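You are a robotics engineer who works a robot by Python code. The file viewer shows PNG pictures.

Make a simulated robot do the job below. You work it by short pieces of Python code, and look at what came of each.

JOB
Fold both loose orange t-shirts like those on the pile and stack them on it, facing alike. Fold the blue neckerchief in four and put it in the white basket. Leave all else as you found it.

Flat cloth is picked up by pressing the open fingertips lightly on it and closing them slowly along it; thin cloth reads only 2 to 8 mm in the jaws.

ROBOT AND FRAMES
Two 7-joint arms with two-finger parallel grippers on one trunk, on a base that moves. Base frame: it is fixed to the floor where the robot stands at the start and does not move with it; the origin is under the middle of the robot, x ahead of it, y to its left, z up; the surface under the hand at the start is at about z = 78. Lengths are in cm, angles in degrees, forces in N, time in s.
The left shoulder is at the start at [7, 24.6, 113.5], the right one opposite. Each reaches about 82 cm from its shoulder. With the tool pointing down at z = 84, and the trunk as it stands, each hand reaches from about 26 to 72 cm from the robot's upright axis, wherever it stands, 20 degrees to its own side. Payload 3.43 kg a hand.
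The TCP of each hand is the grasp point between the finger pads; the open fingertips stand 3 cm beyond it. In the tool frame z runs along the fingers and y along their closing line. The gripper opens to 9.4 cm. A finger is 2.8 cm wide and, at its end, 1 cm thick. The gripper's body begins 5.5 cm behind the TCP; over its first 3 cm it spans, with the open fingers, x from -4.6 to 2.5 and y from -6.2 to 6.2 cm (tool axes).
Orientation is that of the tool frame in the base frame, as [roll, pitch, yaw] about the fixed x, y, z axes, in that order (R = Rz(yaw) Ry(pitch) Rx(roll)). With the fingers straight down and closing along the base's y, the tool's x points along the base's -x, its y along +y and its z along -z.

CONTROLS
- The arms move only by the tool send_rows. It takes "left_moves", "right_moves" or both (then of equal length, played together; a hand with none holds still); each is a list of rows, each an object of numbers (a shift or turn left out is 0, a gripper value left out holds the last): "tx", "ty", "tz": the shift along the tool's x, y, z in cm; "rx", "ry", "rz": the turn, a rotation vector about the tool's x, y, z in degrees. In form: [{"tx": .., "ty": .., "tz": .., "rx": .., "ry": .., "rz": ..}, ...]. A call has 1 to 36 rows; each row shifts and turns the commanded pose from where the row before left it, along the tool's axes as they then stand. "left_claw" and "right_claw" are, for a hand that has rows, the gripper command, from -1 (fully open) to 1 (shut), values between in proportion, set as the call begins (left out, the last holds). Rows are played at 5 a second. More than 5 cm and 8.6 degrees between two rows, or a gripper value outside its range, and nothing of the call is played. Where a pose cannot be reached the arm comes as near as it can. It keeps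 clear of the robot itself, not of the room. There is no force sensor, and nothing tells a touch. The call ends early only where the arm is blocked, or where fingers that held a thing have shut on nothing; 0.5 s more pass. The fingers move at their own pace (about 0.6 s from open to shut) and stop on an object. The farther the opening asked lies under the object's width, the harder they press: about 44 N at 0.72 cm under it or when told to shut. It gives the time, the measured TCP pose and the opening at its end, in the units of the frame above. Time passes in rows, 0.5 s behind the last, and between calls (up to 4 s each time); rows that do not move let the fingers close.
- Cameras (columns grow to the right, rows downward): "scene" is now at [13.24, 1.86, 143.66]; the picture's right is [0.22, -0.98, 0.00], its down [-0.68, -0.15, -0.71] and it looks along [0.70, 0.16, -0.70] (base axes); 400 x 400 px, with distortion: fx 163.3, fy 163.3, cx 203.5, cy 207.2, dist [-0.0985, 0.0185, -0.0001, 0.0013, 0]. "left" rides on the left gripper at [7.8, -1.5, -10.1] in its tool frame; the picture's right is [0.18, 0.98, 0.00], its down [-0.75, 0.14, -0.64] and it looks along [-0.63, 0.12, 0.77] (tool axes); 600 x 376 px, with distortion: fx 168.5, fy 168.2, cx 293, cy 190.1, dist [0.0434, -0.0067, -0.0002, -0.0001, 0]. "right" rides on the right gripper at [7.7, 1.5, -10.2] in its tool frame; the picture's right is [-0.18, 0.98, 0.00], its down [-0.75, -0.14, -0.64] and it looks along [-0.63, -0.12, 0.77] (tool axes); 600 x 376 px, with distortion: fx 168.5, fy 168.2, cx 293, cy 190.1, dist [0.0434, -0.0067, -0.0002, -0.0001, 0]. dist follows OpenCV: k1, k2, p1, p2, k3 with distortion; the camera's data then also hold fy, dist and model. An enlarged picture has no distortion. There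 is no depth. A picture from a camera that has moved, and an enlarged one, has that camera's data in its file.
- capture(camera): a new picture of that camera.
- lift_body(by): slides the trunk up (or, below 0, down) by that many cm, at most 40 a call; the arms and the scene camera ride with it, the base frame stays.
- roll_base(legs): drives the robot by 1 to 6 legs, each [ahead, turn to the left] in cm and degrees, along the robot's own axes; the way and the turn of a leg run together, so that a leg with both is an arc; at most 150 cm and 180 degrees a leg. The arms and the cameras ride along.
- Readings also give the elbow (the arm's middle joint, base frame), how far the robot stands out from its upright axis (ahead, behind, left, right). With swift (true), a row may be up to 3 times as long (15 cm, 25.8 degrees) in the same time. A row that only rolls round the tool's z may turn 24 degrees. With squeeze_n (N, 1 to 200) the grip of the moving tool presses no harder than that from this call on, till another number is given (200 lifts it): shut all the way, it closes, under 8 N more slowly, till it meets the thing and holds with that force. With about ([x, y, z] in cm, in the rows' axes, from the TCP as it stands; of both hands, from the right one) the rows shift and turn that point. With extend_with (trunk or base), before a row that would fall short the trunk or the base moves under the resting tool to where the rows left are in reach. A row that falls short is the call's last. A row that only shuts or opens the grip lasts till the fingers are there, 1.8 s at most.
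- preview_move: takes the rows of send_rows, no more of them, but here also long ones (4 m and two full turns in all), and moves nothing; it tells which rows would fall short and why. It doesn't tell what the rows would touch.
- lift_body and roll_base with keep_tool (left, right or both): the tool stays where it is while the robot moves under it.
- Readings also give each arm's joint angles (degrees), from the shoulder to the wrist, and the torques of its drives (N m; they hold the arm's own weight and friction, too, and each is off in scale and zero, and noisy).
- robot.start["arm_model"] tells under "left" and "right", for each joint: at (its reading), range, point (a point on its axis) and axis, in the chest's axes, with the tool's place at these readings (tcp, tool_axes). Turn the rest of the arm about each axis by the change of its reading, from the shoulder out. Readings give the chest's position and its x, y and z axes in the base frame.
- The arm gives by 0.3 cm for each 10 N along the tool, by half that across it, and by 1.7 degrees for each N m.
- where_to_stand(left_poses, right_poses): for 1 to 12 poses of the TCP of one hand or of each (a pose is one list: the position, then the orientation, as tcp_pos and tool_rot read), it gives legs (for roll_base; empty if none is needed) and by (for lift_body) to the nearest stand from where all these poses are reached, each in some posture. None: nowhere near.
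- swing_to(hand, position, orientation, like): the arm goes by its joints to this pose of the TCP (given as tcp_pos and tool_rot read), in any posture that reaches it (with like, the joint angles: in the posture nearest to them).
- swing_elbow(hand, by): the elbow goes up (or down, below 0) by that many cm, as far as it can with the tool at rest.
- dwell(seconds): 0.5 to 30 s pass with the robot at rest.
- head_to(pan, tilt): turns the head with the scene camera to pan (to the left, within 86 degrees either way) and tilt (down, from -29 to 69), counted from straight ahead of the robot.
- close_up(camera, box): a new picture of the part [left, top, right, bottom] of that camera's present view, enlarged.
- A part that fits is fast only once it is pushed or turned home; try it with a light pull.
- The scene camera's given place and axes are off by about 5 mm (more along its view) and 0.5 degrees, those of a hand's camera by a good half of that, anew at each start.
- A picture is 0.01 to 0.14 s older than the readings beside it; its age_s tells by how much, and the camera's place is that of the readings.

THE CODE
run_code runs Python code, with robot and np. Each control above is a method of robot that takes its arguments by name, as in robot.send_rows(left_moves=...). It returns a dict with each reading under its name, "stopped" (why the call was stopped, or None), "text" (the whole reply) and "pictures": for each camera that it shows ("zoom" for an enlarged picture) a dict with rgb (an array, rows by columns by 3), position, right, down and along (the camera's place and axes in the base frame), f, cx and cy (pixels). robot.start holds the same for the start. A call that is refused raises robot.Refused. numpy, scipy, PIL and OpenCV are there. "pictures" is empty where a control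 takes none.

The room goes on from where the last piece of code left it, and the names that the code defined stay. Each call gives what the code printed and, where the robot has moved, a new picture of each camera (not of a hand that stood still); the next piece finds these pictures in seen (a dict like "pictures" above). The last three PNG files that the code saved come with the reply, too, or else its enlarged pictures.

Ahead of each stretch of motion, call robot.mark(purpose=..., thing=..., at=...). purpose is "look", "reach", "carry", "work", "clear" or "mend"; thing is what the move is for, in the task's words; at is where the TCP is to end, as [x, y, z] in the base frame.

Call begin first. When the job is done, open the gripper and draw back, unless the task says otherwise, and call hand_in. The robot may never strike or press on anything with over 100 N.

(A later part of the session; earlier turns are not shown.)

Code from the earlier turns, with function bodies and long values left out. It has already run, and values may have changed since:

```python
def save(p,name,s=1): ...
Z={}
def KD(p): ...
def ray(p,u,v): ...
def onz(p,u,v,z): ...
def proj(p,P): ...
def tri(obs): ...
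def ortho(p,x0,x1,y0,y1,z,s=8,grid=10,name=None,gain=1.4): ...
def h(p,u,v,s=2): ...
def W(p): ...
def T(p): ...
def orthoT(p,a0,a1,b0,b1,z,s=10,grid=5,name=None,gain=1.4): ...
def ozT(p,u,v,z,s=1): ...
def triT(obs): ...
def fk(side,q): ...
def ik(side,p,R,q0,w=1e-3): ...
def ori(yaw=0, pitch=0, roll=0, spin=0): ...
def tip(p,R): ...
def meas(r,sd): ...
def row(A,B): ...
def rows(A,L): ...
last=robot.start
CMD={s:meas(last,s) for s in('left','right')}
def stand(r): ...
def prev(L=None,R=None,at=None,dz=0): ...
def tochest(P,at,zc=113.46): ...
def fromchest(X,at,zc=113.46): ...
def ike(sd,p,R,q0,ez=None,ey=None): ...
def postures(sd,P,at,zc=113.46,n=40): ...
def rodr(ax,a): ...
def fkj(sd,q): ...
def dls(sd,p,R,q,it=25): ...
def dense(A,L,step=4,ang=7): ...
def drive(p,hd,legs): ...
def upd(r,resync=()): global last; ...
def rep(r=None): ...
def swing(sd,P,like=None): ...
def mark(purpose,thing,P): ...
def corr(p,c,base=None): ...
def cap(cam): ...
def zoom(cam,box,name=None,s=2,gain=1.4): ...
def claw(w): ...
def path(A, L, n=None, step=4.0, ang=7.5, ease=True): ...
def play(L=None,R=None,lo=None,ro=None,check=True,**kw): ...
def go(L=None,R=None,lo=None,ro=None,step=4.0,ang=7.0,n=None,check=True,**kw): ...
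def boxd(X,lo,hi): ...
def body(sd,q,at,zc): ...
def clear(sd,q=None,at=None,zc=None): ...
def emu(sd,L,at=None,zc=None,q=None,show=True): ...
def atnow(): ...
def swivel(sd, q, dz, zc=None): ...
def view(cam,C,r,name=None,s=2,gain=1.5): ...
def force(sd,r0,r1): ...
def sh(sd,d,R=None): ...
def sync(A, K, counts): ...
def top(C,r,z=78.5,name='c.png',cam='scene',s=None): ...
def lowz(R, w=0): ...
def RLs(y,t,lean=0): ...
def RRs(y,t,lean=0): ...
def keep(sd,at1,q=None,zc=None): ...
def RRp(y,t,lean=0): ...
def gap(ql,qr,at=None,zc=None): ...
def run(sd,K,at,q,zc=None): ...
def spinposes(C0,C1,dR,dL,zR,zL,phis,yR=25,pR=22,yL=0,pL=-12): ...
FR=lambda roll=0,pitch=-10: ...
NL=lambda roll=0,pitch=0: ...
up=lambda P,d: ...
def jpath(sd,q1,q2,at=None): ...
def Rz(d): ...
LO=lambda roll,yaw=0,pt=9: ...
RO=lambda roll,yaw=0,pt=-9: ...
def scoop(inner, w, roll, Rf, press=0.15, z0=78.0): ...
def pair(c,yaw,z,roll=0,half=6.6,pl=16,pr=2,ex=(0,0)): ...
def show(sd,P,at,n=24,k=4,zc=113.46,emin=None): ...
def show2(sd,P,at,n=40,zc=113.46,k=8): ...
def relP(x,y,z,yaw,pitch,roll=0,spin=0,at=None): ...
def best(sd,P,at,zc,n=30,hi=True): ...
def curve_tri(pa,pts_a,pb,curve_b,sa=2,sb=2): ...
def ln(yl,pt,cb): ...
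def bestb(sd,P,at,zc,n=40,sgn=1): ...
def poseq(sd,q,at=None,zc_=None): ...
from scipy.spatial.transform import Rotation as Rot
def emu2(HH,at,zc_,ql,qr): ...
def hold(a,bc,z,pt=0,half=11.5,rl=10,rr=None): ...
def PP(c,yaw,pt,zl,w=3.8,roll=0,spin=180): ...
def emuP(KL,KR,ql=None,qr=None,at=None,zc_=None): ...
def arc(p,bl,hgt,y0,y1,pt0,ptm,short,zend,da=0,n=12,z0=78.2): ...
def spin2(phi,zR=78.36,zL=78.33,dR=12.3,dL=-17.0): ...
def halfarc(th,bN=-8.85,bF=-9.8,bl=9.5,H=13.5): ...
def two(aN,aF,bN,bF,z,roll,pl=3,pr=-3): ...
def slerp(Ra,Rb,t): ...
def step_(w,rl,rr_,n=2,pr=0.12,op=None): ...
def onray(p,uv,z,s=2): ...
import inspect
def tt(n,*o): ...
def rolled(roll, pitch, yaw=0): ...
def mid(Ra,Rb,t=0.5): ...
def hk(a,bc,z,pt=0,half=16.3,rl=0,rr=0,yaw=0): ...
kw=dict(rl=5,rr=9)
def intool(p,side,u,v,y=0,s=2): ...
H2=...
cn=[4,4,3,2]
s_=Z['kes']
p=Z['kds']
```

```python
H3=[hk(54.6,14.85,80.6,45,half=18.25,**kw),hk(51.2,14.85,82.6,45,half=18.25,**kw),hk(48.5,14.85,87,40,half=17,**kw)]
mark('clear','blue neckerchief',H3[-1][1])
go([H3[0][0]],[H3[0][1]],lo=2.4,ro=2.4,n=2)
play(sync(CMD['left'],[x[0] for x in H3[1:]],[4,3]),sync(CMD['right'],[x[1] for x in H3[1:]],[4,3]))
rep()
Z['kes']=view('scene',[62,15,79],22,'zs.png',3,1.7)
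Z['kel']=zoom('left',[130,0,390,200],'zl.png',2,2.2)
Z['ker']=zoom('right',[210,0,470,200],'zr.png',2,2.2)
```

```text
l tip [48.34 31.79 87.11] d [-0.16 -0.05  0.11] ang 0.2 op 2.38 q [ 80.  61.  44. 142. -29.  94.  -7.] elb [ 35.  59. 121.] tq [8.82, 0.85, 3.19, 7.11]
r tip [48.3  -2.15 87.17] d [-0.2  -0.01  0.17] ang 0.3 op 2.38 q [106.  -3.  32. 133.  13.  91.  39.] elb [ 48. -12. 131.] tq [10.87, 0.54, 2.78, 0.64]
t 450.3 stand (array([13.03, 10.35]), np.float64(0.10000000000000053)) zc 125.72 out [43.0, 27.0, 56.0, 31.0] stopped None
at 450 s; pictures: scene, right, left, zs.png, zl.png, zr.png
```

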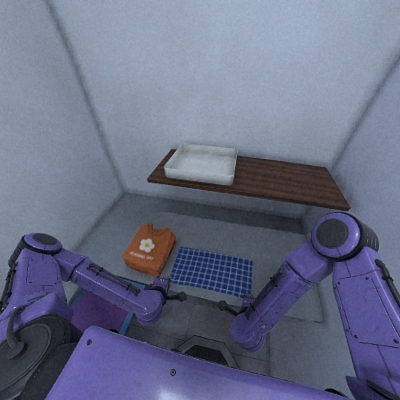

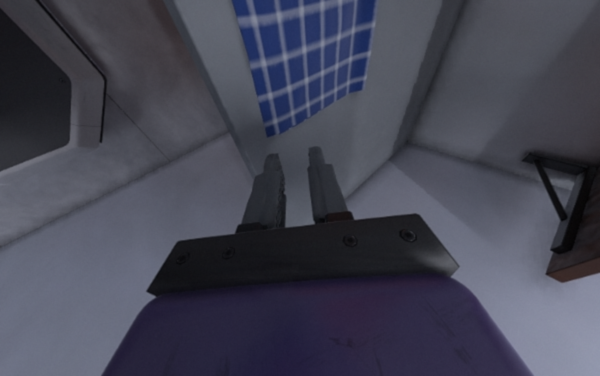

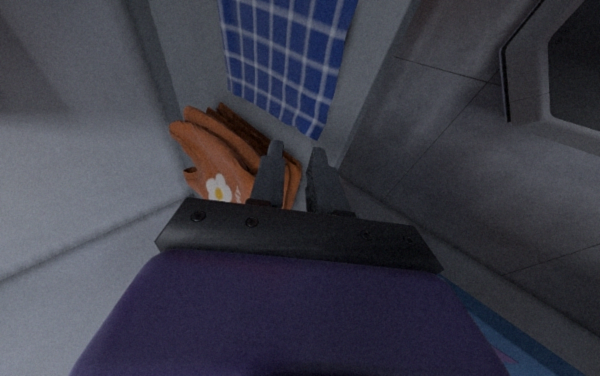

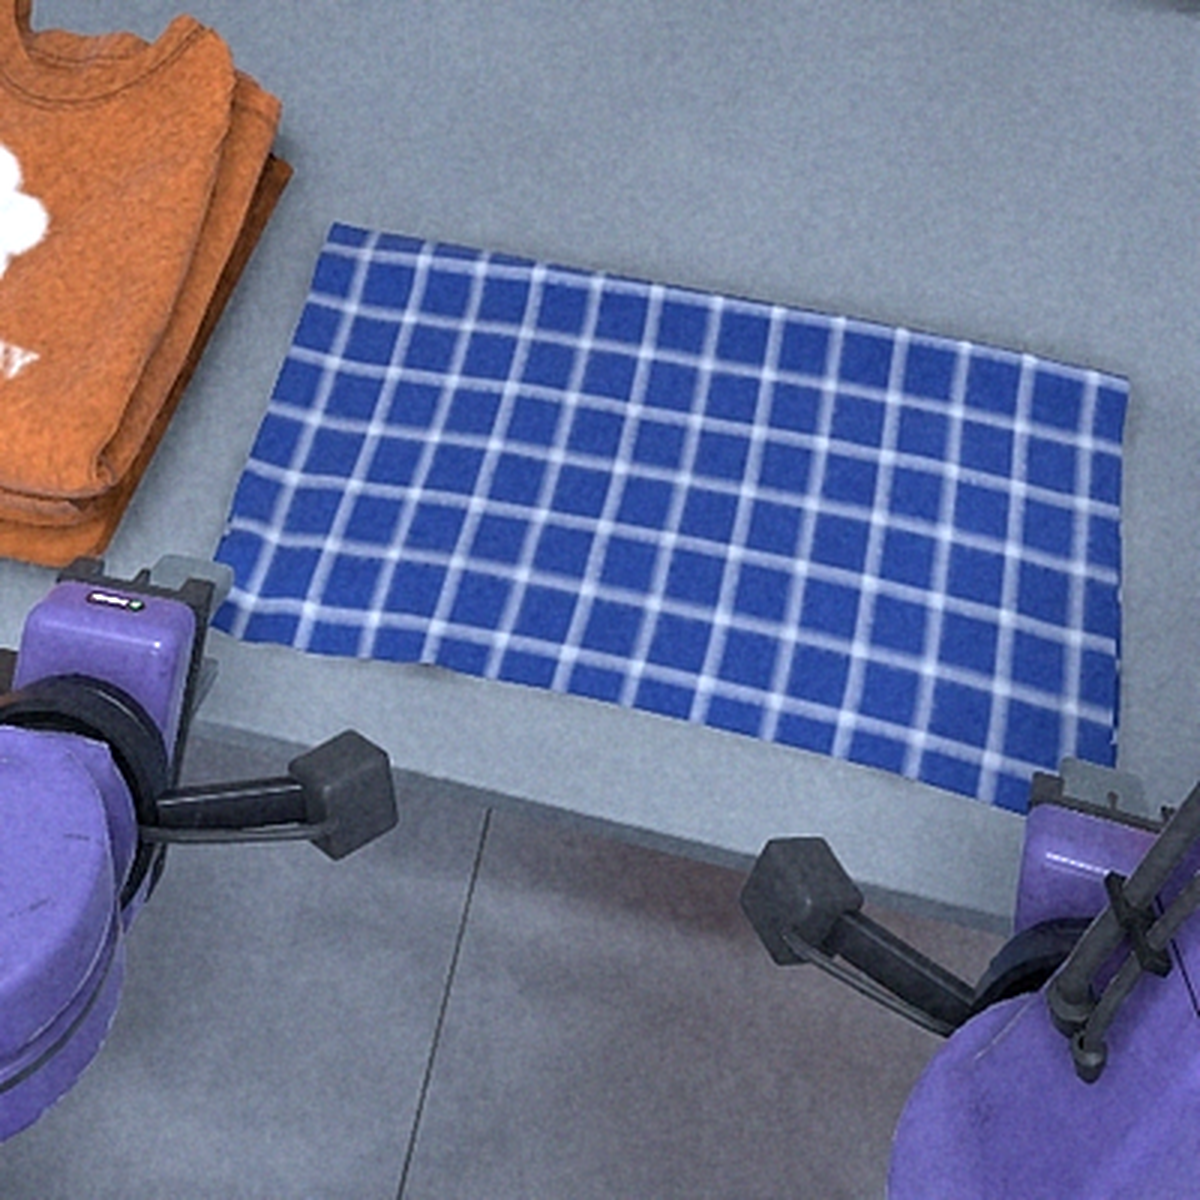

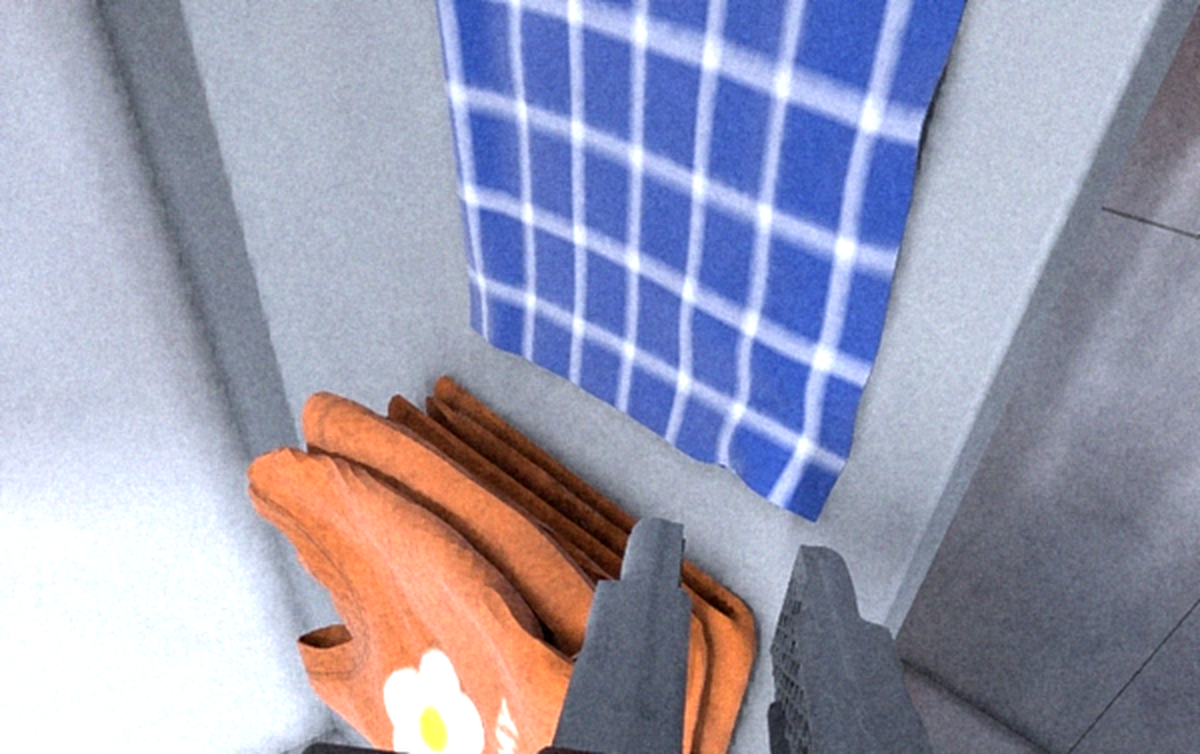

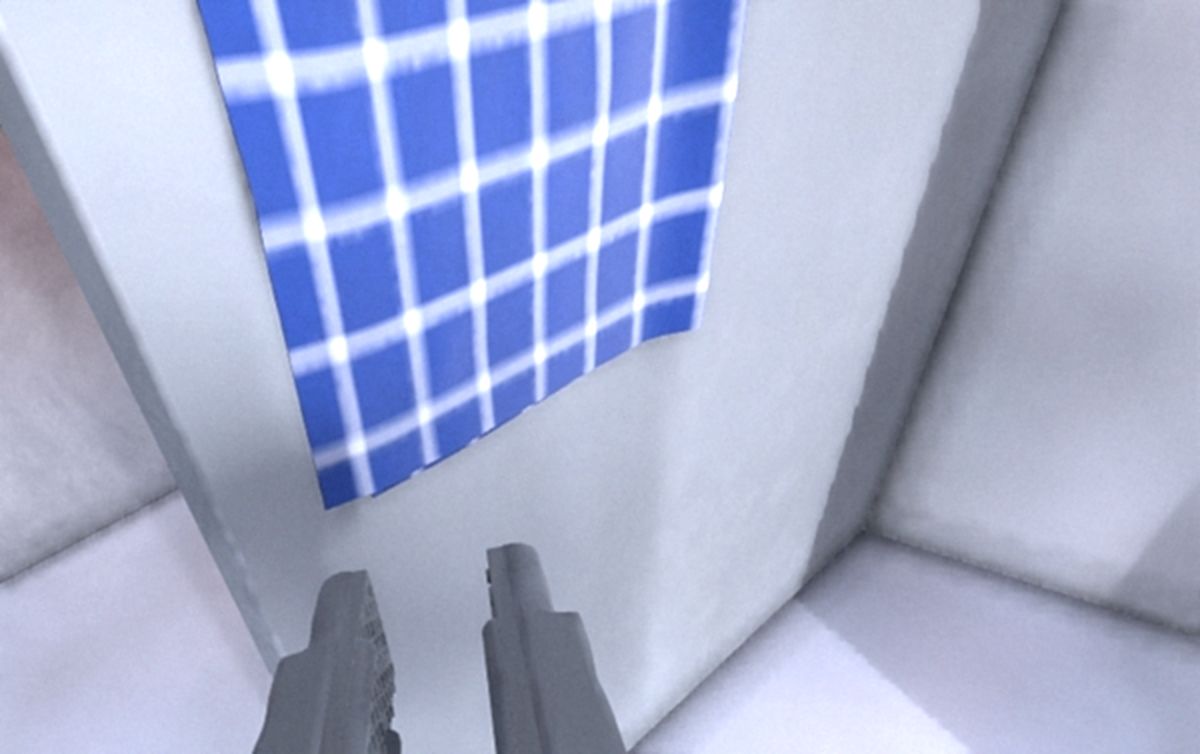

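```python
r_,l_,s_=Z['ker'],Z['kel'],Z['kes']
print('right end',[np.round(ozT(r_,u,v,z,2)[:2],1).tolist() for u,v,z in ((325,510,78.3),(374,497,78.2),(440,460,78.3),(545,398,78.4),(640,343,78.6),(694,329,79.5))])
print('left end',[np.round(ozT(l_,u,v,z,2)[:2],1).tolist() for u,v,z in ((816,521,78.3),(770,497,78.4),(668,443,78.4),(575,385,78.4),(472,329,79.5))])
tt('far right corner',(r_,694,329),(s_,1130*2/3,378*2/3)); tt('far left corner',(l_,472,329),(s_,331*2/3,223*2/3))
aN,aF=53.9,68.6
def f2(b,z,roll,pl=6,pr=-3): return tip([aN,b,z],NL(roll,pl)),tip([aF,b,z],FR(roll,pr))
for rend in (5,15):
    H=[f2(-3,84,8),f2(-3.3,78.3,8),f2(2,87,6),f2(14,94,3),f2(25,89,rend*.7),f2(32.3,80.5,rend)]
    KL=[tip([49,16,89],ori(0,25,5,-45))]+[x[0] for x in H]; KR=[tip([58,-3,89],ori(0,20,0,135))]+[x[1] for x in H]
    emuP(KL,KR); print()
```

```text
right end [[50.9, -3.9], [53.0, -4.5], [56.0, -4.6], [61.6, -4.6], [67.3, -4.7], [69.8, -4.9]]
left end [[50.9, 34.2], [52.9, 34.2], [58.0, 34.3], [63.5, 34.2], [68.9, 33.6]]
far right corner [70.5 -5.2 79.1] [0.02 0.02]
far left corner [71.1 34.5 78.1] [0.05 0.05]
[49. 16. 89.] [ 87.  22.  60. 127.  16.  99. -48.] | [58. -3. 89.] [106.  34.  44. 121.  41.  61.  38.] gap 7.5 shelf 24.5 19.1 wall 1.4 [0.0, 0.0]
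[54. -3. 84.] [  78.  -16.   66.   66.   54.   89. -118.] | [69. -3. 84.] [86. 26. 61. 71. 88. 66. 22.] gap 3.5 shelf 22.5 7.0 wall 5.5 [0.0, 0.0]
[54. -3. 78.] [  67.  -19.   67.   55.   47.   87. -121.] | [69. -3. 78.] [78. 22. 62. 62. 88. 62. 19.] gap 3.4 shelf 24.9 11.7 wall 7.3 [0.0, 0.0]
[54.  2. 87.] [  80.   -2.   72.   84.   48.   92. -116.] | [69.  2. 87.] [89. 19. 62. 71. 87. 71. 27.] gap 4.1 shelf 21.6 4.8 wall 8.7 [0.0, 0.0]
[54. 14. 94.] [  90.   25.   74.  112.   50.   93. -118.] | [69. 14. 94.] [94. -0. 64. 58. 88. 83. 29.] gap 4.4 shelf 20.9 2.7 wall 15.7 [0.0, 0.0]
[54. 25. 89.] [  88.   44.   66.  120.   44.   84. -124.] | [69. 25. 89.] [ 74. -20.  86.  28.  60.  88.  24.] gap 4.2 shelf 21.2 4.6 wall 15.7 [0.0, 1.8]
[54. 32. 80.] [  80.   51.   60.  113.   38.   73. -125.] | [69. 32. 80.] [ 62. -20.  93.  29.  50.  71.  35.] gap 4.4 shelf 23.8 12.1 wall 15.7 [0.0, 6.8]

[49. 16. 89.] [ 87.  22.  60. 127.  16.  99. -48.] | [58. -3. 89.] [106.  34.  44. 121.  41.  61.  38.] gap 7.5 shelf 24.5 19.1 wall 1.4 [0.0, 0.0]
[54. -3. 84.] [  78.  -16.   66.   66.   54.   89. -118.] | [69. -3. 84.] [86. 26. 61. 71. 88. 66. 22.] gap 3.5 shelf 22.5 7.0 wall 5.5 [0.0, 0.0]
[54. -3. 78.] [  67.  -19.   67.   55.   47.   87. -121.] | [69. -3. 78.] [78. 22. 62. 62. 88. 62. 19.] gap 3.4 shelf 24.9 11.7 wall 7.3 [0.0, 0.0]
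[54.  2. 87.] [  80.   -2.   72.   84.   48.   92. -116.] | [69.  2. 87.] [89. 19. 62. 71. 87. 71. 27.] gap 4.1 shelf 21.6 4.8 wall 8.7 [0.0, 0.0]
[54. 14. 94.] [  90.   25.   74.  112.   50.   93. -118.] | [69. 14. 94.] [94. -0. 64. 58. 88. 83. 29.] gap 4.4 shelf 20.9 2.7 wall 15.7 [0.0, 0.0]
[54. 25. 89.] [  90.   38.   63.  117.   43.   91. -122.] | [69. 25. 89.] [ 73. -18.  90.  29.  62.  85.  22.] gap 2.9 shelf 21.2 4.4 wall 15.7 [0.0, 0.5]
[54. 32. 80.] [  83.   42.   55.  110.   35.   83. -122.] | [69. 32. 80.] [ 64. -18.  86.  29.  68.  62.  34.] gap 4.4 shelf 24.0 12.6 wall 15.7 [0.0, 4.9]
at 450 s; pictures: none, as the robot has not moved
```

```python
zb=zoom('scene',[155,125,250,205],'zs.png',3,1.25)
Z['bas']=zb
for k in ('k9r','k9l','kar','k7r'):
    pass
save(np.clip(Z['k9r']['rgb']*1.1,0,255).astype(np.uint8),'zr.png',2)
save(np.clip(Z['k9l']['rgb']*1.1,0,255).astype(np.uint8),'zl.png',2)
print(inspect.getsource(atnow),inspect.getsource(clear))
```

```text
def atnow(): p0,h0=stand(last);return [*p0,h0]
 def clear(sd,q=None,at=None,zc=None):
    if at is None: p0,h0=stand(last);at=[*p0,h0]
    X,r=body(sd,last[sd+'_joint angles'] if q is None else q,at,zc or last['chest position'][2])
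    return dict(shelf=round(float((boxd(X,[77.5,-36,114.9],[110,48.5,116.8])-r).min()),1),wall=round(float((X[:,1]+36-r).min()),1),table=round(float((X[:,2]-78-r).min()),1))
at 450 s; pictures: zs.png, zr.png, zl.png
```

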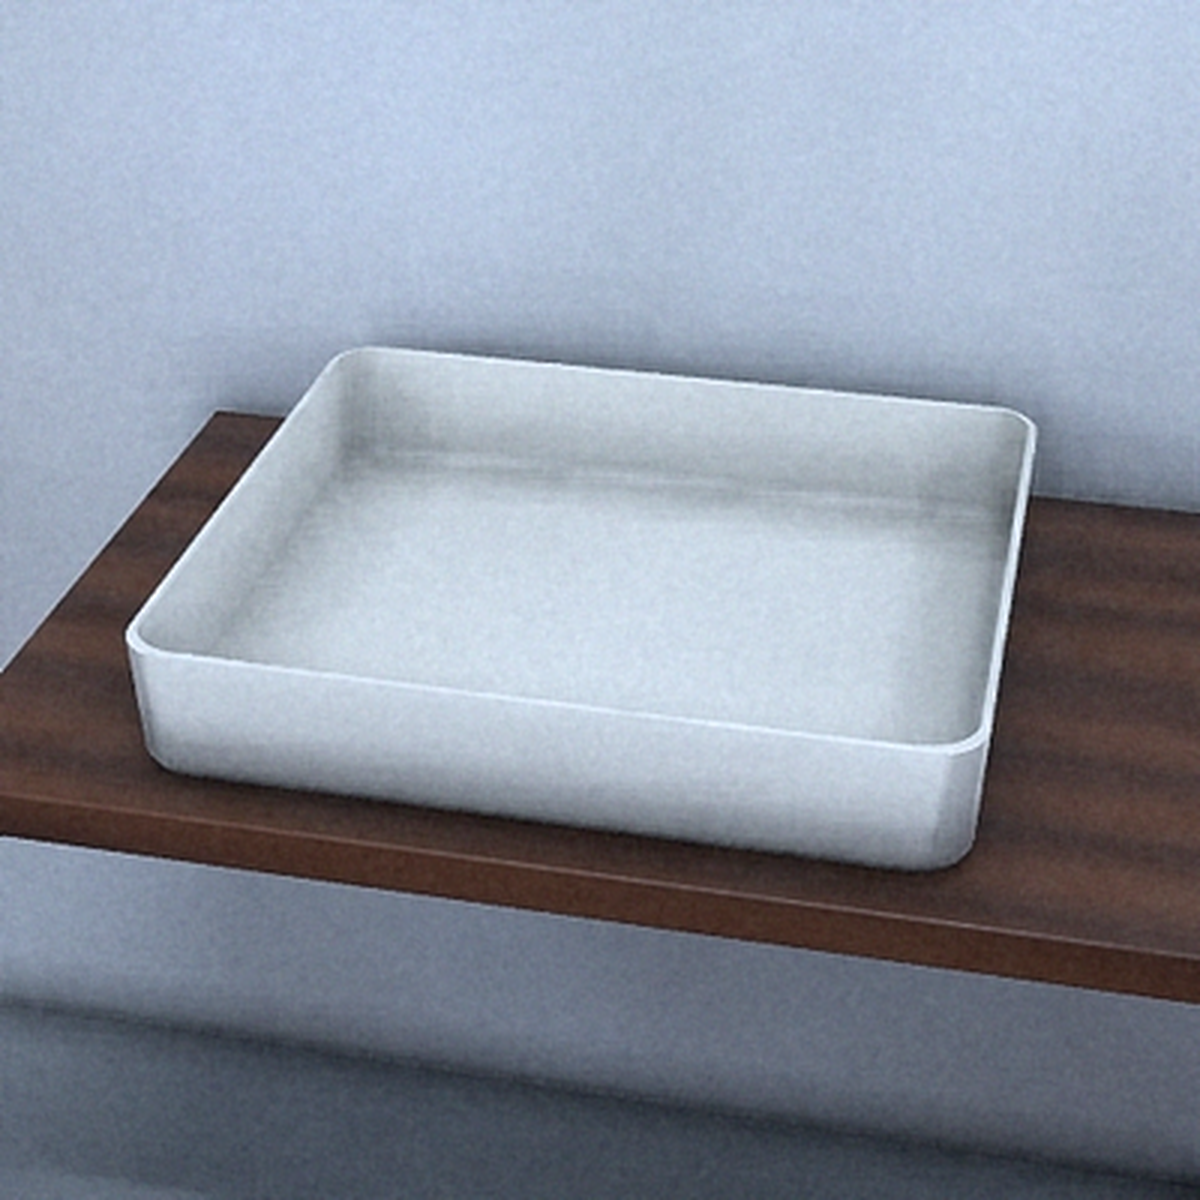

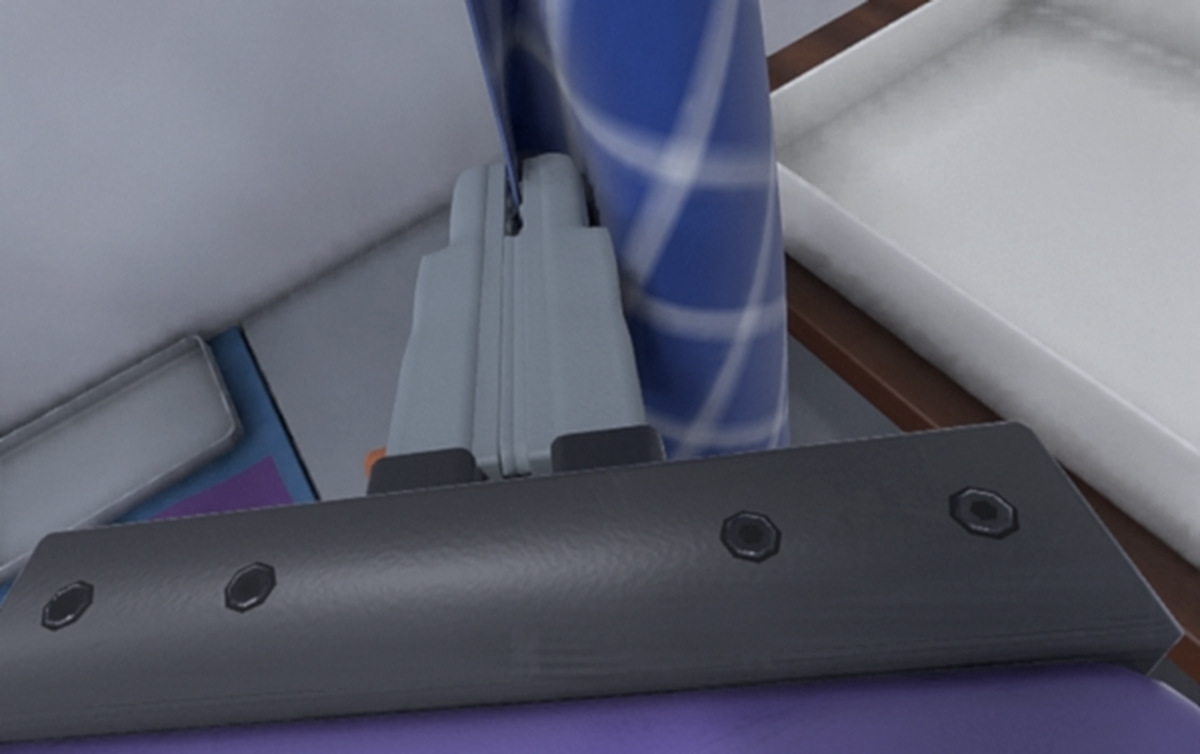

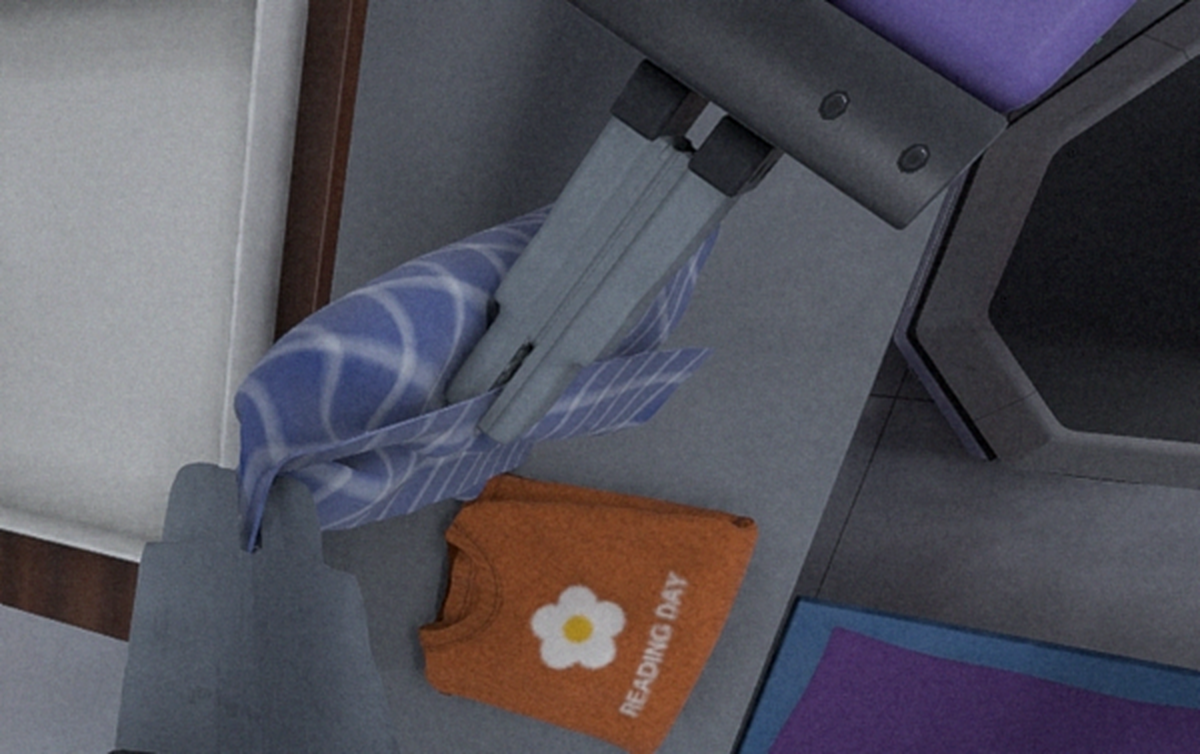

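```python
zb=Z['bas']
print('bottom front',[np.round(ozT(zb,u,v,116.8,3)[:2],1).tolist() for u,v in ((180,776),(550,822),(920,869))],'shelf edge',np.round(ozT(zb,550,868,116.8,3),1),'shelf back',np.round(ozT(zb,218,412,116.8,3),1),np.round(ozT(zb,1100,502,116.8,3),1))
for z in (121.5,122,122.5,123):
    print(z,'front s',np.round(ozT(zb,550,699,z,3)[:2],1),'r',np.round(ozT(Z['k9r'],1000,322,z,2)[:2],1),'l',np.round(ozT(Z['k9l'],243,200,z,2)[:2],1),
      '| left s',np.round(ozT(zb,235,490,z,3)[:2],1),'r',np.round(ozT(Z['k9r'],850,50,z,2)[:2],1),'l',np.round(ozT(Z['k9l'],70,545,z,2)[:2],1))
z=122.3
print([np.round(ozT(zb,u,v,z,3)[:2],1).tolist() for u,v in ((160,653),(940,747),(988,720),(1033,435),(1000,408),(375,348),(335,362),(133,628))])
print('floor far',np.round(ozT(zb,650,484,117.3,3),1))
```

```text
bottom front [[80.0, 38.9], [80.1, 25.6], [80.2, 13.0]] shelf edge [ 77.6  25.  116.8] shelf back [107.6  47.7 116.8] [107.5   8.2 116.8]
121.5 front s [80.4 25.6] r [80.3 24.9] l [79.7 21.7] | left s [91.8 40.5] r [89.5 40.4] l [90.  40.4]
122 front s [79.6 25.4] r [79.9 24.7] l [79.5 21.8] | left s [90.9 40.1] r [88.8 40. ] l [89.6 40.3]
122.5 front s [78.8 25.2] r [79.4 24.6] l [79.2 21.9] | left s [90.  39.7] r [88.2 39.5] l [89.2 40.1]
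123 front s [78.1 25. ] r [79.  24.5] l [78.9 22. ] | left s [89.1 39.3] r [87.6 39.1] l [88.8 40. ]
[[79.1, 38.4], [79.1, 12.8], [80.9, 11.5], [101.3, 11.4], [103.4, 12.9], [103.4, 38.5], [101.8, 39.7], [80.4, 39.8]]
floor far [104.   27.  117.3]
at 450 s; pictures: none, as the robot has not moved
```

```python
def f3(b,z,roll,pl=17,pr=-4,aN=53.9,aF=69.2): return tip([aN,b,z],ori(0,pl,roll,180)),tip([aF,b,z],ori(0,pr,roll,180))
for at in ([22,10.6,5],[25,10.8,7]):
    H=[f3(-3,84,8),f3(-3.3,78.3,8),f3(2,87,6),f3(14,93,3,20,2),f3(25,88,5,18,0),f3(32.3,80.5,8),f3(16,78.3,-8)]
    KL=[tip([54,16,91],ori(0,25,5,-135))]+[x[0] for x in H]; KR=[tip([64,0,89],ori(0,15,-5,135))]+[x[1] for x in H]
    emuP(KL,KR,at=at); print()
```

```text
[54. 16. 91.] [ 66.  24.  76. 130.  -7. 122.  17.] | [64.  0. 89.] [105.  33.  46. 124.  44.  72.  39.] gap 2.2 shelf 20.6 13.6 wall 5.2 [0.0, 0.0]
[54. -3. 84.] [ 44. -14.  86.  82. -16. 125.  48.] | [69. -3. 84.] [ 89.  44.  59. 100.  75.  62.  41.] gap 5.5 shelf 22.5 6.4 wall 0.3 [0.0, 0.0]
[54. -3. 78.] [ 37. -15.  86.  72. -17. 114.  50.] | [69. -3. 78.] [81. 41. 58. 92. 75. 56. 41.] gap 5.5 shelf 26.4 9.4 wall 1.8 [0.0, 0.0]
[54.  2. 87.] [ 48.  -3.  87.  99. -15. 130.  47.] | [69.  2. 87.] [92. 37. 60. 99. 75. 68. 46.] gap 5.5 shelf 20.8 4.1 wall 3.6 [0.0, 0.0]
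[54. 14. 93.] [ 54.  23.  91. 129. -13. 133.  45.] | [69. 14. 93.] [96. 18. 65. 94. 72. 75. 59.] gap 4.6 shelf 18.9 4.1 wall 13.0 [0.0, 0.0]
[54. 25. 88.] [ 44.  47.  94. 136. -10. 115.  44.] | [69. 25. 88.] [86. -3. 68. 68. 75. 74. 55.] gap 4.6 shelf 20.5 4.7 wall 16.7 [0.0, 0.0]
[54. 32. 80.] [ 35.  57.  95. 129.  -8.  97.  47.] | [69. 32. 80.] [ 63. -20.  86.  33.  57.  77.  39.] gap 5.2 shelf 24.9 9.6 wall 16.7 [0.0, 0.9]
[54. 16. 78.] [ 30.  35.  95. 118.  -8.  89.  52.] | [69. 16. 78.] [68.  0. 75. 59. 52. 90. 42.] gap 5.5 shelf 26.4 10.3 wall 16.7 [0.0, 0.0]

[54. 16. 91.] [ 63.  21.  75. 132. -13. 128.  15.] | [64.  0. 89.] [106.  35.  44. 131.  39.  74.  45.] gap 2.2 shelf 19.1 13.0 wall 5.4 [0.0, 0.0]
[54. -3. 84.] [ 39. -16.  85.  83. -22. 129.  45.] | [69. -3. 84.] [ 90.  50.  55. 108.  70.  61.  47.] gap 5.5 shelf 22.5 6.3 wall -0.9 [0.0, 0.0]
[54. -3. 78.] [ 32. -16.  85.  74. -23. 117.  48.] | [69. -3. 78.] [ 83.  46.  55. 101.  70.  54.  48.] gap 5.5 shelf 26.4 8.4 wall 0.7 [0.0, 0.0]
[54.  2. 87.] [ 44.  -5.  86. 101. -22. 134.  44.] | [69.  2. 87.] [ 93.  42.  58. 108.  71.  66.  53.] gap 5.5 shelf 20.8 4.1 wall 2.5 [0.0, 0.0]
[54. 14. 93.] [ 51.  20.  89. 131. -20. 139.  42.] | [69. 14. 93.] [ 97.  22.  65. 103.  69.  75.  66.] gap 4.6 shelf 18.9 4.1 wall 12.3 [0.0, 0.0]
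[54. 25. 88.] [ 40.  45.  94. 138. -17. 120.  42.] | [69. 25. 88.] [87.  2. 67. 79. 71. 73. 64.] gap 4.6 shelf 20.5 4.7 wall 17.2 [0.0, 0.0]
[54. 32. 80.] [ 30.  56.  95. 131. -13.  99.  46.] | [69. 32. 80.] [ 71. -17.  68.  45.  76.  70.  50.] gap 5.5 shelf 24.9 8.7 wall 17.2 [0.0, 0.0]
[54. 16. 78.] [ 26.  34.  95. 120. -13.  91.  51.] | [69. 16. 78.] [79.  2. 58. 71. 71. 76. 56.] gap 5.5 shelf 26.4 6.8 wall 17.2 [0.0, 0.0]
at 450 s; pictures: none, as the robot has not moved
```

```python
def f4(a,z,pt,bc=26,half=7.7,vl=12,vr=4): return tip([a,bc+half,z],ori(0,pt,-vl,-90)),tip([a,bc-half,z],ori(0,pt,vr,-90))
zc=125.9
for at in ([23,10.8,7],[25,11,9]):
    H=[f3(-3.3,78.3,5),f3(2,87,4),f3(14,93,3,20,2),f3(25,88,5,18,0),f3(32.3,80.5,8),f3(16,78.3,6),f3(17,97,3,20,5)]
    ql=emu('left',[tip([54,16,91],ori(0,25,5,-135)),f3(-3,84,5)[0]],at=at,zc=zc,q=np.array(last['left_joint angles']),show=False)
    for q0 in ([110,25,35,100,90,50,20],[70,40,70,100,50,70,50],[50,30,85,100,30,90,50]):
        qr=ike('right',*tochest(f3(-3,84,5)[1],at,zc),np.array(q0,float))[0]
        print('start',np.round(qr),clear('right',qr,at,zc))
        if q0[0]!=70: emuP([x[0] for x in H],[x[1] for x in H],ql,qr,at,zc)
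    print()
```

```text
start [107.  33.  33. 103.  93.  45.  48.] {'shelf': 5.3, 'wall': 5.7, 'table': 13.4}
[54. -3. 78.] [ 34. -15.  86.  75. -19. 111.  50.] | [69. -3. 78.] [97. 30. 33. 96. 93. 40. 49.] gap 5.5 shelf 26.4 6.8 wall 7.2 [0.0, 0.0]
[54.  2. 87.] [ 46.  -3.  88. 100. -17. 128.  46.] | [69.  2. 87.] [109.  27.  37. 103.  95.  49.  52.] gap 5.5 shelf 20.8 4.0 wall 8.9 [0.0, 0.0]
[54. 14. 93.] [ 53.  20.  90. 129. -15. 134.  44.] | [69. 14. 93.] [113.  11.  47.  99.  95.  55.  65.] gap 4.6 shelf 18.9 4.1 wall 17.2 [0.0, 0.0]
[54. 25. 88.] [ 43.  44.  94. 135. -12. 117.  42.] | [69. 25. 88.] [99. -7. 51. 74. 99. 58. 61.] gap 4.6 shelf 20.5 4.7 wall 17.2 [0.0, 0.0]
[54. 32. 80.] [ 34.  55.  95. 128. -10.  98.  46.] | [69. 32. 80.] [ 69. -20.  70.  35.  77.  72.  43.] gap 5.5 shelf 24.9 9.4 wall 17.2 [0.0, 0.0]
[54. 16. 78.] [ 35.  23.  88. 111. -19. 112.  48.] | [69. 16. 78.] [76. 13. 65. 76. 71. 64. 55.] gap 5.5 shelf 26.4 8.1 wall 16.7 [0.0, 0.0]
[54. 17. 97.] [ 57.  26.  95. 136. -12. 139.  40.] | [69. 17. 97.] [100.  18.  69.  99.  69.  80.  64.] gap 3.7 shelf 18.0 1.2 wall 14.5 [0.0, 0.0]
start [ 76.  51.  74. 103.  60.  75.  41.] {'shelf': 6.3, 'wall': -0.9, 'table': 13.4}
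start [ 57.  52.  96. 103.  46.  87.  33.] {'shelf': 6.3, 'wall': -1.5, 'table': 13.4}
[54. -3. 78.] [ 34. -15.  86.  75. -19. 111.  50.] | [69. -3. 78.] [52. 48. 95. 96. 45. 80. 33.] gap 5.5 shelf 26.4 11.2 wall -0.2 [0.0, 0.0]
[54.  2. 87.] [ 46.  -3.  88. 100. -17. 128.  46.] | [69.  2. 87.] [ 62.  45.  96. 103.  44.  94.  37.] gap 5.5 shelf 20.8 4.0 wall 1.5 [0.0, 0.0]
[54. 14. 93.] [ 53.  20.  90. 129. -15. 134.  44.] | [69. 14. 93.] [ 70.  26.  95.  99.  38. 103.  48.] gap 4.6 shelf 18.9 4.1 wall 10.5 [0.0, 0.0]
[54. 25. 88.] [ 43.  44.  94. 135. -12. 117.  42.] | [69. 25. 88.] [65.  4. 94. 74. 37. 97. 48.] gap 4.6 shelf 20.5 4.7 wall 17.2 [0.0, 0.0]
[54. 32. 80.] [ 34.  55.  95. 128. -10.  98.  46.] | [69. 32. 80.] [ 58. -19.  97.  35.  41.  83.  37.] gap 5.5 shelf 24.9 9.4 wall 17.2 [0.0, 0.0]
[54. 16. 78.] [ 35.  23.  88. 111. -19. 112.  48.] | [69. 16. 78.] [54. 17. 95. 76. 39. 86. 42.] gap 5.5 shelf 26.4 11.2 wall 14.6 [0.0, 0.0]
[54. 17. 97.] [ 57.  26.  95. 136. -12. 139.  40.] | [69. 17. 97.] [ 74.  21.  96.  99.  36. 107.  49.] gap 3.7 shelf 18.0 1.2 wall 12.9 [0.0, 0.0]

start [110.  37.  29. 110.  89.  42.  55.] {'shelf': 4.7, 'wall': 5.6, 'table': 13.4}
[54. -3. 78.] [ 31. -16.  86.  75. -23. 113.  49.] | [69. -3. 78.] [100.  33.  30. 102.  88.  37.  57.] gap 5.5 shelf 26.4 5.6 wall 7.2 [0.0, 0.0]
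[54.  2. 87.] [ 43.  -5.  87. 100. -21. 131.  44.] | [69.  2. 87.] [111.  30.  35. 110.  91.  47.  59.] gap 5.5 shelf 20.8 3.8 wall 8.7 [0.0, 0.0]
[54. 14. 93.] [ 52.  18.  89. 129. -20. 138.  42.] | [69. 14. 93.] [115.  13.  46. 106.  92.  54.  71.] gap 4.6 shelf 18.9 4.1 wall 17.3 [0.0, 0.0]
[54. 25. 88.] [ 41.  43.  93. 137. -16. 119.  41.] | [69. 25. 88.] [101.  -4.  50.  82.  96.  56.  68.] gap 4.6 shelf 20.5 4.7 wall 17.8 [0.0, 0.0]
[54. 32. 80.] [ 32.  54.  95. 130. -13.  99.  44.] | [69. 32. 80.] [ 81. -17.  51.  49. 100.  59.  53.] gap 5.5 shelf 24.9 7.5 wall 17.8 [0.0, 0.0]
[54. 16. 78.] [ 33.  22.  88. 112. -23. 114.  46.] | [69. 16. 78.] [91.  7. 43. 83. 94. 45. 65.] gap 5.5 shelf 26.4 5.1 wall 17.8 [0.0, 0.0]
[54. 17. 97.] [ 56.  23.  93. 137. -17. 143.  37.] | [69. 17. 97.] [119.  10.  49. 105.  94.  57.  73.] gap 3.7 shelf 18.0 1.2 wall 17.8 [0.0, 0.0]
start [ 77.  56.  71. 110.  58.  73.  45.] {'shelf': 6.3, 'wall': -1.6, 'table': 13.4}
start [ 56.  57.  96. 110.  46.  86.  37.] {'shelf': 6.3, 'wall': -2.4, 'table': 13.4}
[54. -3. 78.] [ 31. -16.  86.  75. -23. 113.  49.] | [69. -3. 78.] [ 51.  54.  94. 102.  44.  78.  38.] gap 5.5 shelf 26.4 11.0 wall -1.1 [0.0, 0.0]
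[54.  2. 87.] [ 43.  -5.  87. 100. -21. 131.  44.] | [69.  2. 87.] [ 60.  50.  95. 110.  44.  93.  41.] gap 5.5 shelf 20.8 4.0 wall 0.6 [0.0, 0.0]
[54. 14. 93.] [ 52.  18.  89. 129. -20. 138.  42.] | [69. 14. 93.] [ 69.  30.  94. 106.  37. 103.  52.] gap 4.6 shelf 18.9 4.1 wall 9.9 [0.0, 0.0]
[54. 25. 88.] [ 41.  43.  93. 137. -16. 119.  41.] | [69. 25. 88.] [64.  9. 94. 82. 36. 97. 52.] gap 4.6 shelf 20.5 4.7 wall 17.8 [0.0, 0.0]
[54. 32. 80.] [ 32.  54.  95. 130. -13.  99.  44.] | [69. 32. 80.] [ 57. -10.  96.  49.  39.  85.  45.] gap 5.5 shelf 24.9 9.4 wall 17.8 [0.0, 0.0]
[54. 16. 78.] [ 33.  22.  88. 112. -23. 114.  46.] | [69. 16. 78.] [53. 22. 94. 83. 37. 86. 47.] gap 5.5 shelf 26.4 10.9 wall 13.5 [0.0, 0.0]
[54. 17. 97.] [ 56.  23.  93. 137. -17. 143.  37.] | [69. 17. 97.] [ 73.  25.  95. 105.  35. 108.  53.] gap 3.7 shelf 18.0 1.2 wall 12.5 [0.0, 0.0]
at 450 s; pictures: none, as the robot has not moved
```

```python
def pr2(c,yaw,z,lean,half=7.65,vl=14,vr=4):
    # yaw 0: left near, right far; yaw -90: side by side.  cameras toward the right hand's outer side; lean: forward
    e=Rot.from_euler('z',yaw,degrees=True).apply([1,0,0]); c=np.array([c[0],c[1],z]); Ln=Rot.from_euler('y',-lean,degrees=True).as_matrix()
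    ef=Ln@e
    return tip(c-half*e,Ln@ori(yaw,vl,0,180)),tip(c+half*e,Ln@ori(yaw,-vr,0,180))
for at in ([23,10.8,7],[26,11.2,10]):
    ql=np.array([35,23,88,111,-19,112,48.]); qr=np.array([85,8,50,78,85,52,60.])
    H=[f3(16,78.3,5),pr2((61,20),-8,88,0),pr2((59,22),-40,100,5),pr2((61,24),-75,118,12),pr2((67,25),-90,136,25),pr2((82,26),-90,138,35),pr2((93,26),-90,130,42),pr2((101,26),-90,120,48)]
    emuP([x[0] for x in H],[x[1] for x in H],ql,qr,at,zc); print()
```

```text
[54. 16. 78.] [ 35.  24.  89. 111. -19. 110.  48.] | [69. 16. 78.] [84.  7. 51. 75. 87. 55. 57.] gap 5.5 shelf 26.4 6.9 wall 17.2 [0.0, 0.0]
[53. 21. 88.] [ 41.  41.  97. 133.  -4. 111.  36.] | [69. 19. 88.] [97.  3. 55. 81. 90. 67. 66.] gap 4.7 shelf 20.1 3.9 wall 17.2 [0.0, 0.0]
[ 53.  27. 100.] [ 25.  39. 139. 140.  -5. 144. -37.] | [ 65.  17. 100.] [115.  13.  60. 105.  88.  70. 109.] gap 0.4 shelf 14.7 4.3 wall 16.2 [3.2, 0.0]
[ 59.  31. 118.] [ 65.  59. 143. 136.  50. 127. -57.] | [ 63.  17. 118.] [136.  20.  71. 111.  95.  85. 138.] gap 4.7 shelf 18.4 15.2 wall 12.5 [0.0, 0.0]
[ 67.  33. 136.] [101.  47. 130. 105.  47. 137. -90.] | [ 67.  17. 136.] [152.  15.  73.  90.  94. 101. 133.] gap 4.7 shelf 29.0 29.6 wall 14.2 [0.0, 0.0]
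[ 82.  34. 138.] [101.  34. 126.  79.  40. 120. -99.] | [ 82.  18. 138.] [142.   5.  66.  65.  88.  93. 122.] gap 4.7 shelf 24.7 25.3 wall 17.2 [0.0, 0.0]
[ 93.  34. 130.] [ 89.  25. 129.  66.  36.  98. -99.] | [ 93.  18. 130.] [128.   2.  62.  56.  81.  76. 126.] gap 4.7 shelf 15.2 15.6 wall 17.2 [0.0, 0.0]
[101.  34. 120.] [  80.   17.  133.   51.   36.   75. -101.] | [101.  18. 120.] [112.  -3.  58.  43.  75.  61. 132.] gap 4.7 shelf 4.1 4.5 wall 17.2 [0.0, 0.0]

[54. 16. 78.] [ 34.  22.  85. 113. -22. 112.  48.] | [69. 16. 78.] [87. 12. 49. 86. 83. 51. 68.] gap 5.5 shelf 26.4 4.4 wall 18.2 [0.0, 0.0]
[53. 21. 88.] [ 42.  38.  93. 135.  -7. 114.  37.] | [69. 19. 88.] [99.  9. 53. 92. 87. 64. 75.] gap 4.7 shelf 20.1 3.7 wall 18.2 [0.0, 0.0]
[ 53.  27. 100.] [ 25.  31. 136. 138. -23. 161. -52.] | [ 65.  17. 100.] [117.  18.  59. 114.  85.  69. 117.] gap -1.4 shelf 13.3 4.3 wall 16.3 [4.3, 0.0]
[ 59.  31. 118.] [ 66.  57. 142. 139.  50. 128. -55.] | [ 63.  17. 118.] [138.  25.  72. 119.  94.  86. 144.] gap 4.7 shelf 18.4 15.2 wall 12.1 [0.0, 0.0]
[ 67.  33. 136.] [101.  45. 131. 108.  50. 137. -87.] | [ 67.  17. 136.] [155.  20.  74.  98.  94. 104. 138.] gap 4.7 shelf 29.0 29.6 wall 13.3 [0.0, 0.0]
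[ 82.  34. 138.] [101.  33. 126.  83.  42. 120. -96.] | [ 82.  18. 138.] [146.  13.  66.  77.  85.  95. 127.] gap 4.7 shelf 24.7 25.3 wall 17.5 [0.0, 0.0]
[ 93.  34. 130.] [ 89.  25. 128.  72.  37.  99. -95.] | [ 93.  18. 130.] [133.  11.  61.  72.  77.  78. 134.] gap 4.7 shelf 15.2 15.6 wall 18.2 [0.0, 0.0]
[101.  34. 120.] [ 78.  17. 131.  59.  35.  76. -97.] | [101.  18. 120.] [119.   8.  57.  64.  68.  62. 144.] gap 4.7 shelf 4.1 4.5 wall 18.2 [0.0, 0.0]
at 450 s; pictures: none, as the robot has not moved
```

```python
at=[23,10.9,7]
def ride(P,a0,a1):
    Rz_=Rot.from_euler('z',a1[2]-a0[2],degrees=True).as_matrix(); return (Rz_@(P[0]-[a0[0],a0[1],0])+[a1[0],a1[1],0],Rz_@P[1])
a0=atnow()
WL,WR=f3(8,87,3,17,0,54,69)
ML,MR=ride(WL,at,a0),ride(WR,at,a0)
KL=[tip([47,19,88],mid(CMD['left'][1],ML[1])),ML]; KR=[tip([54,0,88],mid(CMD['right'][1],MR[1])),MR]
ql,qr=emuP(KL,KR); print()
H=[f3(8,87,3,17,0,54,69),f3(-3,83,5),f3(-3.3,78.3,5),f3(2,86,4),f3(14,91.5,3,19,0),f3(25,87.5,5,18,0),f3(32.3,80.5,8),f3(16,78.3,5),pr2((61.3,17),-8,86,0),pr2((62,16),-45,93,3),pr2((64,16),-80,101,8),pr2((65,20),-90,119,15),pr2((68,25),-90,136,25),pr2((82,26),-90,138,35),pr2((101,26),-90,120,48)]
emuP([x[0] for x in H],[x[1] for x in H],ql,qr,at,zc)
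```

```text
[47. 19. 88.] [ 66.  33.  70. 132. -12. 118.  20.] | [54.  0. 88.] [100.  21.  51. 118.  41.  82.  43.] gap 1.5 shelf 28.4 22.3 wall 7.6 [0.0, 0.0]
[43.  4. 87.] [ 48.   9.  87. 112. -13. 125.  49.] | [58.  2. 87.] [ 86.  32.  68. 101.  61.  75.  57.] gap 4.1 shelf 30.2 15.2 wall 2.7 [0.0, 0.0]

[54.  8. 87.] [ 48.   9.  87. 112. -13. 125.  49.] | [69.  8. 87.] [ 85.  32.  68. 101.  61.  75.  57.] gap 4.1 shelf 20.7 5.4 wall 7.5 [0.0, 0.0]
[54. -3. 83.] [ 42. -14.  85.  82. -15. 119.  50.] | [69. -3. 83.] [ 82.  48.  64. 102.  65.  68.  43.] gap 5.5 shelf 23.1 7.1 wall 0.1 [0.0, 0.0]
[54. -3. 78.] [ 36. -15.  85.  74. -16. 110.  52.] | [69. -3. 78.] [77. 45. 64. 96. 65. 63. 44.] gap 5.5 shelf 26.4 9.3 wall 1.3 [0.0, 0.0]
[54.  2. 86.] [ 46.  -4.  86.  98. -14. 125.  49.] | [69.  2. 86.] [ 85.  42.  66. 102.  65.  73.  48.] gap 5.5 shelf 21.3 4.7 wall 3.1 [0.0, 0.0]
[54. 14. 92.] [ 53.  20.  88. 127. -12. 130.  47.] | [69. 14. 92.] [89. 23. 71. 97. 64. 81. 58.] gap 4.9 shelf 19.2 3.4 wall 12.1 [0.0, 0.0]
[54. 25. 88.] [ 46.  44.  90. 135. -10. 115.  45.] | [69. 25. 88.] [81.  2. 73. 74. 65. 78. 58.] gap 4.6 shelf 20.7 4.9 wall 17.3 [0.0, 0.0]
[54. 32. 80.] [ 38.  55.  91. 128.  -9.  97.  48.] | [69. 32. 80.] [ 67. -19.  74.  36.  70.  74.  42.] gap 5.5 shelf 24.9 9.4 wall 17.3 [0.0, 0.0]
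[54. 16. 78.] [ 38.  23.  86. 111. -16. 109.  51.] | [69. 16. 78.] [72. 14. 70. 76. 65. 69. 53.] gap 5.5 shelf 26.4 8.6 wall 16.4 [0.0, 0.0]
[54. 18. 86.] [ 44.  34.  92. 127.  -4. 110.  40.] | [69. 16. 86.] [82. 15. 70. 84. 65. 81. 62.] gap 4.7 shelf 21.0 4.9 wall 16.0 [0.0, 0.0]
[57. 21. 93.] [ 55.  47.  98. 135.  20.  97.   4.] | [67. 11. 93.] [ 87.  32.  75. 106.  58.  86. 103.] gap 4.7 shelf 16.8 5.2 wall 7.9 [0.0, 0.0]
[ 63.  24. 101.] [ 69.  50. 104. 128.  45.  95. -41.] | [ 65.   8. 101.] [ 93.  40.  82. 122.  52.  95. 141.] gap 4.7 shelf 10.0 6.8 wall 3.8 [0.0, 0.0]
[ 65.  28. 119.] [ 90.  53. 114. 122.  61. 111. -64.] | [ 65.  12. 119.] [111.  32.  95. 116.  61. 113. 145.] gap 4.7 shelf 14.3 14.9 wall 7.5 [0.0, 0.0]
[ 68.  33. 136.] [111.  50. 116. 103.  61. 125. -84.] | [ 68.  17. 136.] [131.  17.  95.  89.  63. 123. 128.] gap 4.7 shelf 28.7 29.3 wall 14.3 [0.0, 0.0]
[ 82.  34. 138.] [109.  37. 113.  79.  55. 110. -92.] | [ 82.  18. 138.] [127.   9.  90.  66.  56. 111. 117.] gap 4.7 shelf 24.7 25.3 wall 17.3 [0.0, 0.0]
[101.  34. 120.] [ 86.  21. 117.  51.  51.  68. -95.] | [101.  18. 120.] [101.   1.  86.  43.  43.  73. 125.] gap 4.7 shelf 4.1 4.5 wall 17.3 [0.0, 0.0]
at 450 s; pictures: none, as the robot has not moved
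```

```python
qR=ike('right',*tochest(MR,a0,zc),np.array([116,12,32,105,95,52,55.]))[0]
print(np.round(qR),clear('right',qR,a0,zc))
mark('reach','blue neckerchief',f3(-3.3,78.3,5)[1])
swing('right',MR,qR); rep()
play(sync(CMD['left'],KL,[7,7]),None,lo=3.6); rep()
```

```text
[110.  14.  37. 101.  97.  44.  64.] {'shelf': 15.2, 'wall': 10.6, 'table': 16.5}
l tip [48.33 31.82 87.13] d [-0.17 -0.03  0.13] ang 0.1 op 2.38 q [ 78.  61.  45. 141. -29.  94.  -8.] elb [ 35.  59. 121.] tq [8.92, 1.53, 3.1, 6.71]
r tip [58.36  1.95 87.  ] d [0. 0. 0.] ang 0.0 op 2.38 q [110.  13.  36. 100.  98.  44.  64.] elb [ 48. -19. 134.] tq [15.54, 0.18, 4.44, -3.14]
t 452.6 stand (array([13.03, 10.35]), np.float64(0.10000000000000053)) zc 126.0 out [56.0, 27.0, 56.0, 36.0] stopped None
l tip [43.34  3.68 87.16] d [-0.11 -0.07  0.17] ang 0.4 op 3.57 q [ 48.   9.  87. 112. -13. 126.  49.] elb [ 42.  36. 106.] tq [11.24, -2.81, 5.12, 7.57]
r tip [58.38  1.94 86.99] d [ 0.01 -0.01 -0.01] ang 0.2 op 2.38 q [110.  13.  36. 100.  98.  44.  64.] elb [ 48. -19. 134.] tq [15.89, 1.11, 4.69, -2.89]
t 456.0 stand (array([13.03, 10.35]), np.float64(0.10000000000000053)) zc 125.94 out [56.0, 27.0, 32.0, 36.0] stopped None
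at 456 s; pictures: scene, right, left
```

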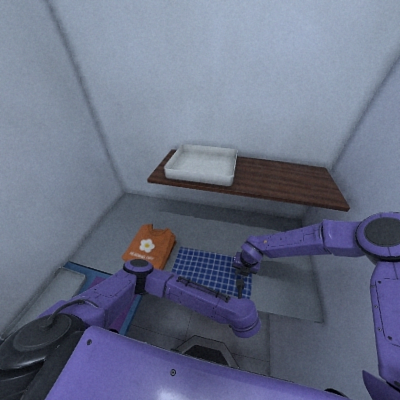

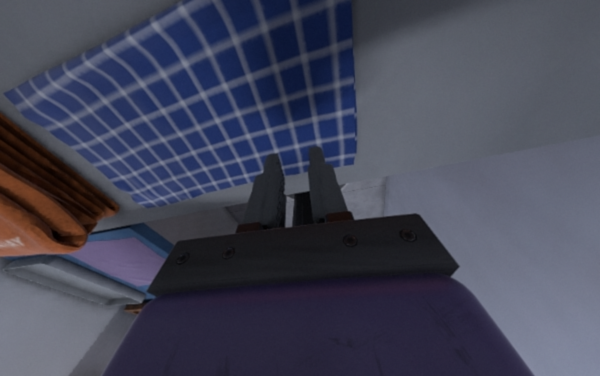

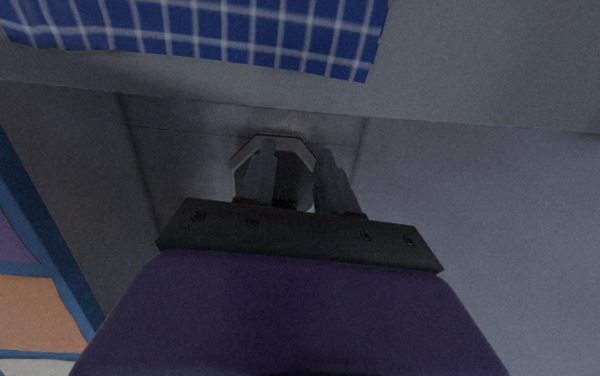

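```python
r=robot.roll_base(legs=[[10,7]]); upd(r,['left','right']); rep()
print({s:clear(s) for s in ('left','right')})
pl,pr=cap('left'),cap('right')
Z['f2l']=view('left',[56,-1,78.3],9,'zl.png',2,2.2)
Z['f2r']=view('right',[66,-1,78.3],9,'zr.png',2,2.2)
for k in 'lr': print(np.round(proj(Z['f2'+k],[W([50.9,-3.9,78.3]),W([53,-4.5,78.2]),W([70.5,-5.2,79.1])])*2).tolist())
```

```text
l tip [53.76  7.96 87.2 ] d [0. 0. 0.] ang 0.0 op 3.57 q [ 48.   9.  87. 112. -13. 125.  49.] elb [ 48.  40. 106.] tq [11.07, -2.82, 4.75, 7.44]
r tip [68.89  8.12 87.05] d [0. 0. 0.] ang 0.0 op 2.38 q [110.  13.  36. 100.  98.  44.  64.] elb [ 61. -14. 134.] tq [16.26, 0.78, 4.54, -2.85]
t 457.9 stand (array([23.01, 11.05]), np.float64(7.1000000000000005)) zc 125.94 out [55.0, 27.0, 32.0, 36.0] stopped None
{'left': {'shelf': 20.7, 'wall': 36.5, 'table': 15.9}, 'right': {'shelf': 5.3, 'wall': 16.2, 'table': 16.5}}
[[579.0, 619.0], [619.0, 560.0], [968.0, -174.0]]
[[539.0, 835.0], [562.0, 797.0], [721.0, 320.0]]
at 458 s; pictures: scene, right, left, zl.png, zr.png
```

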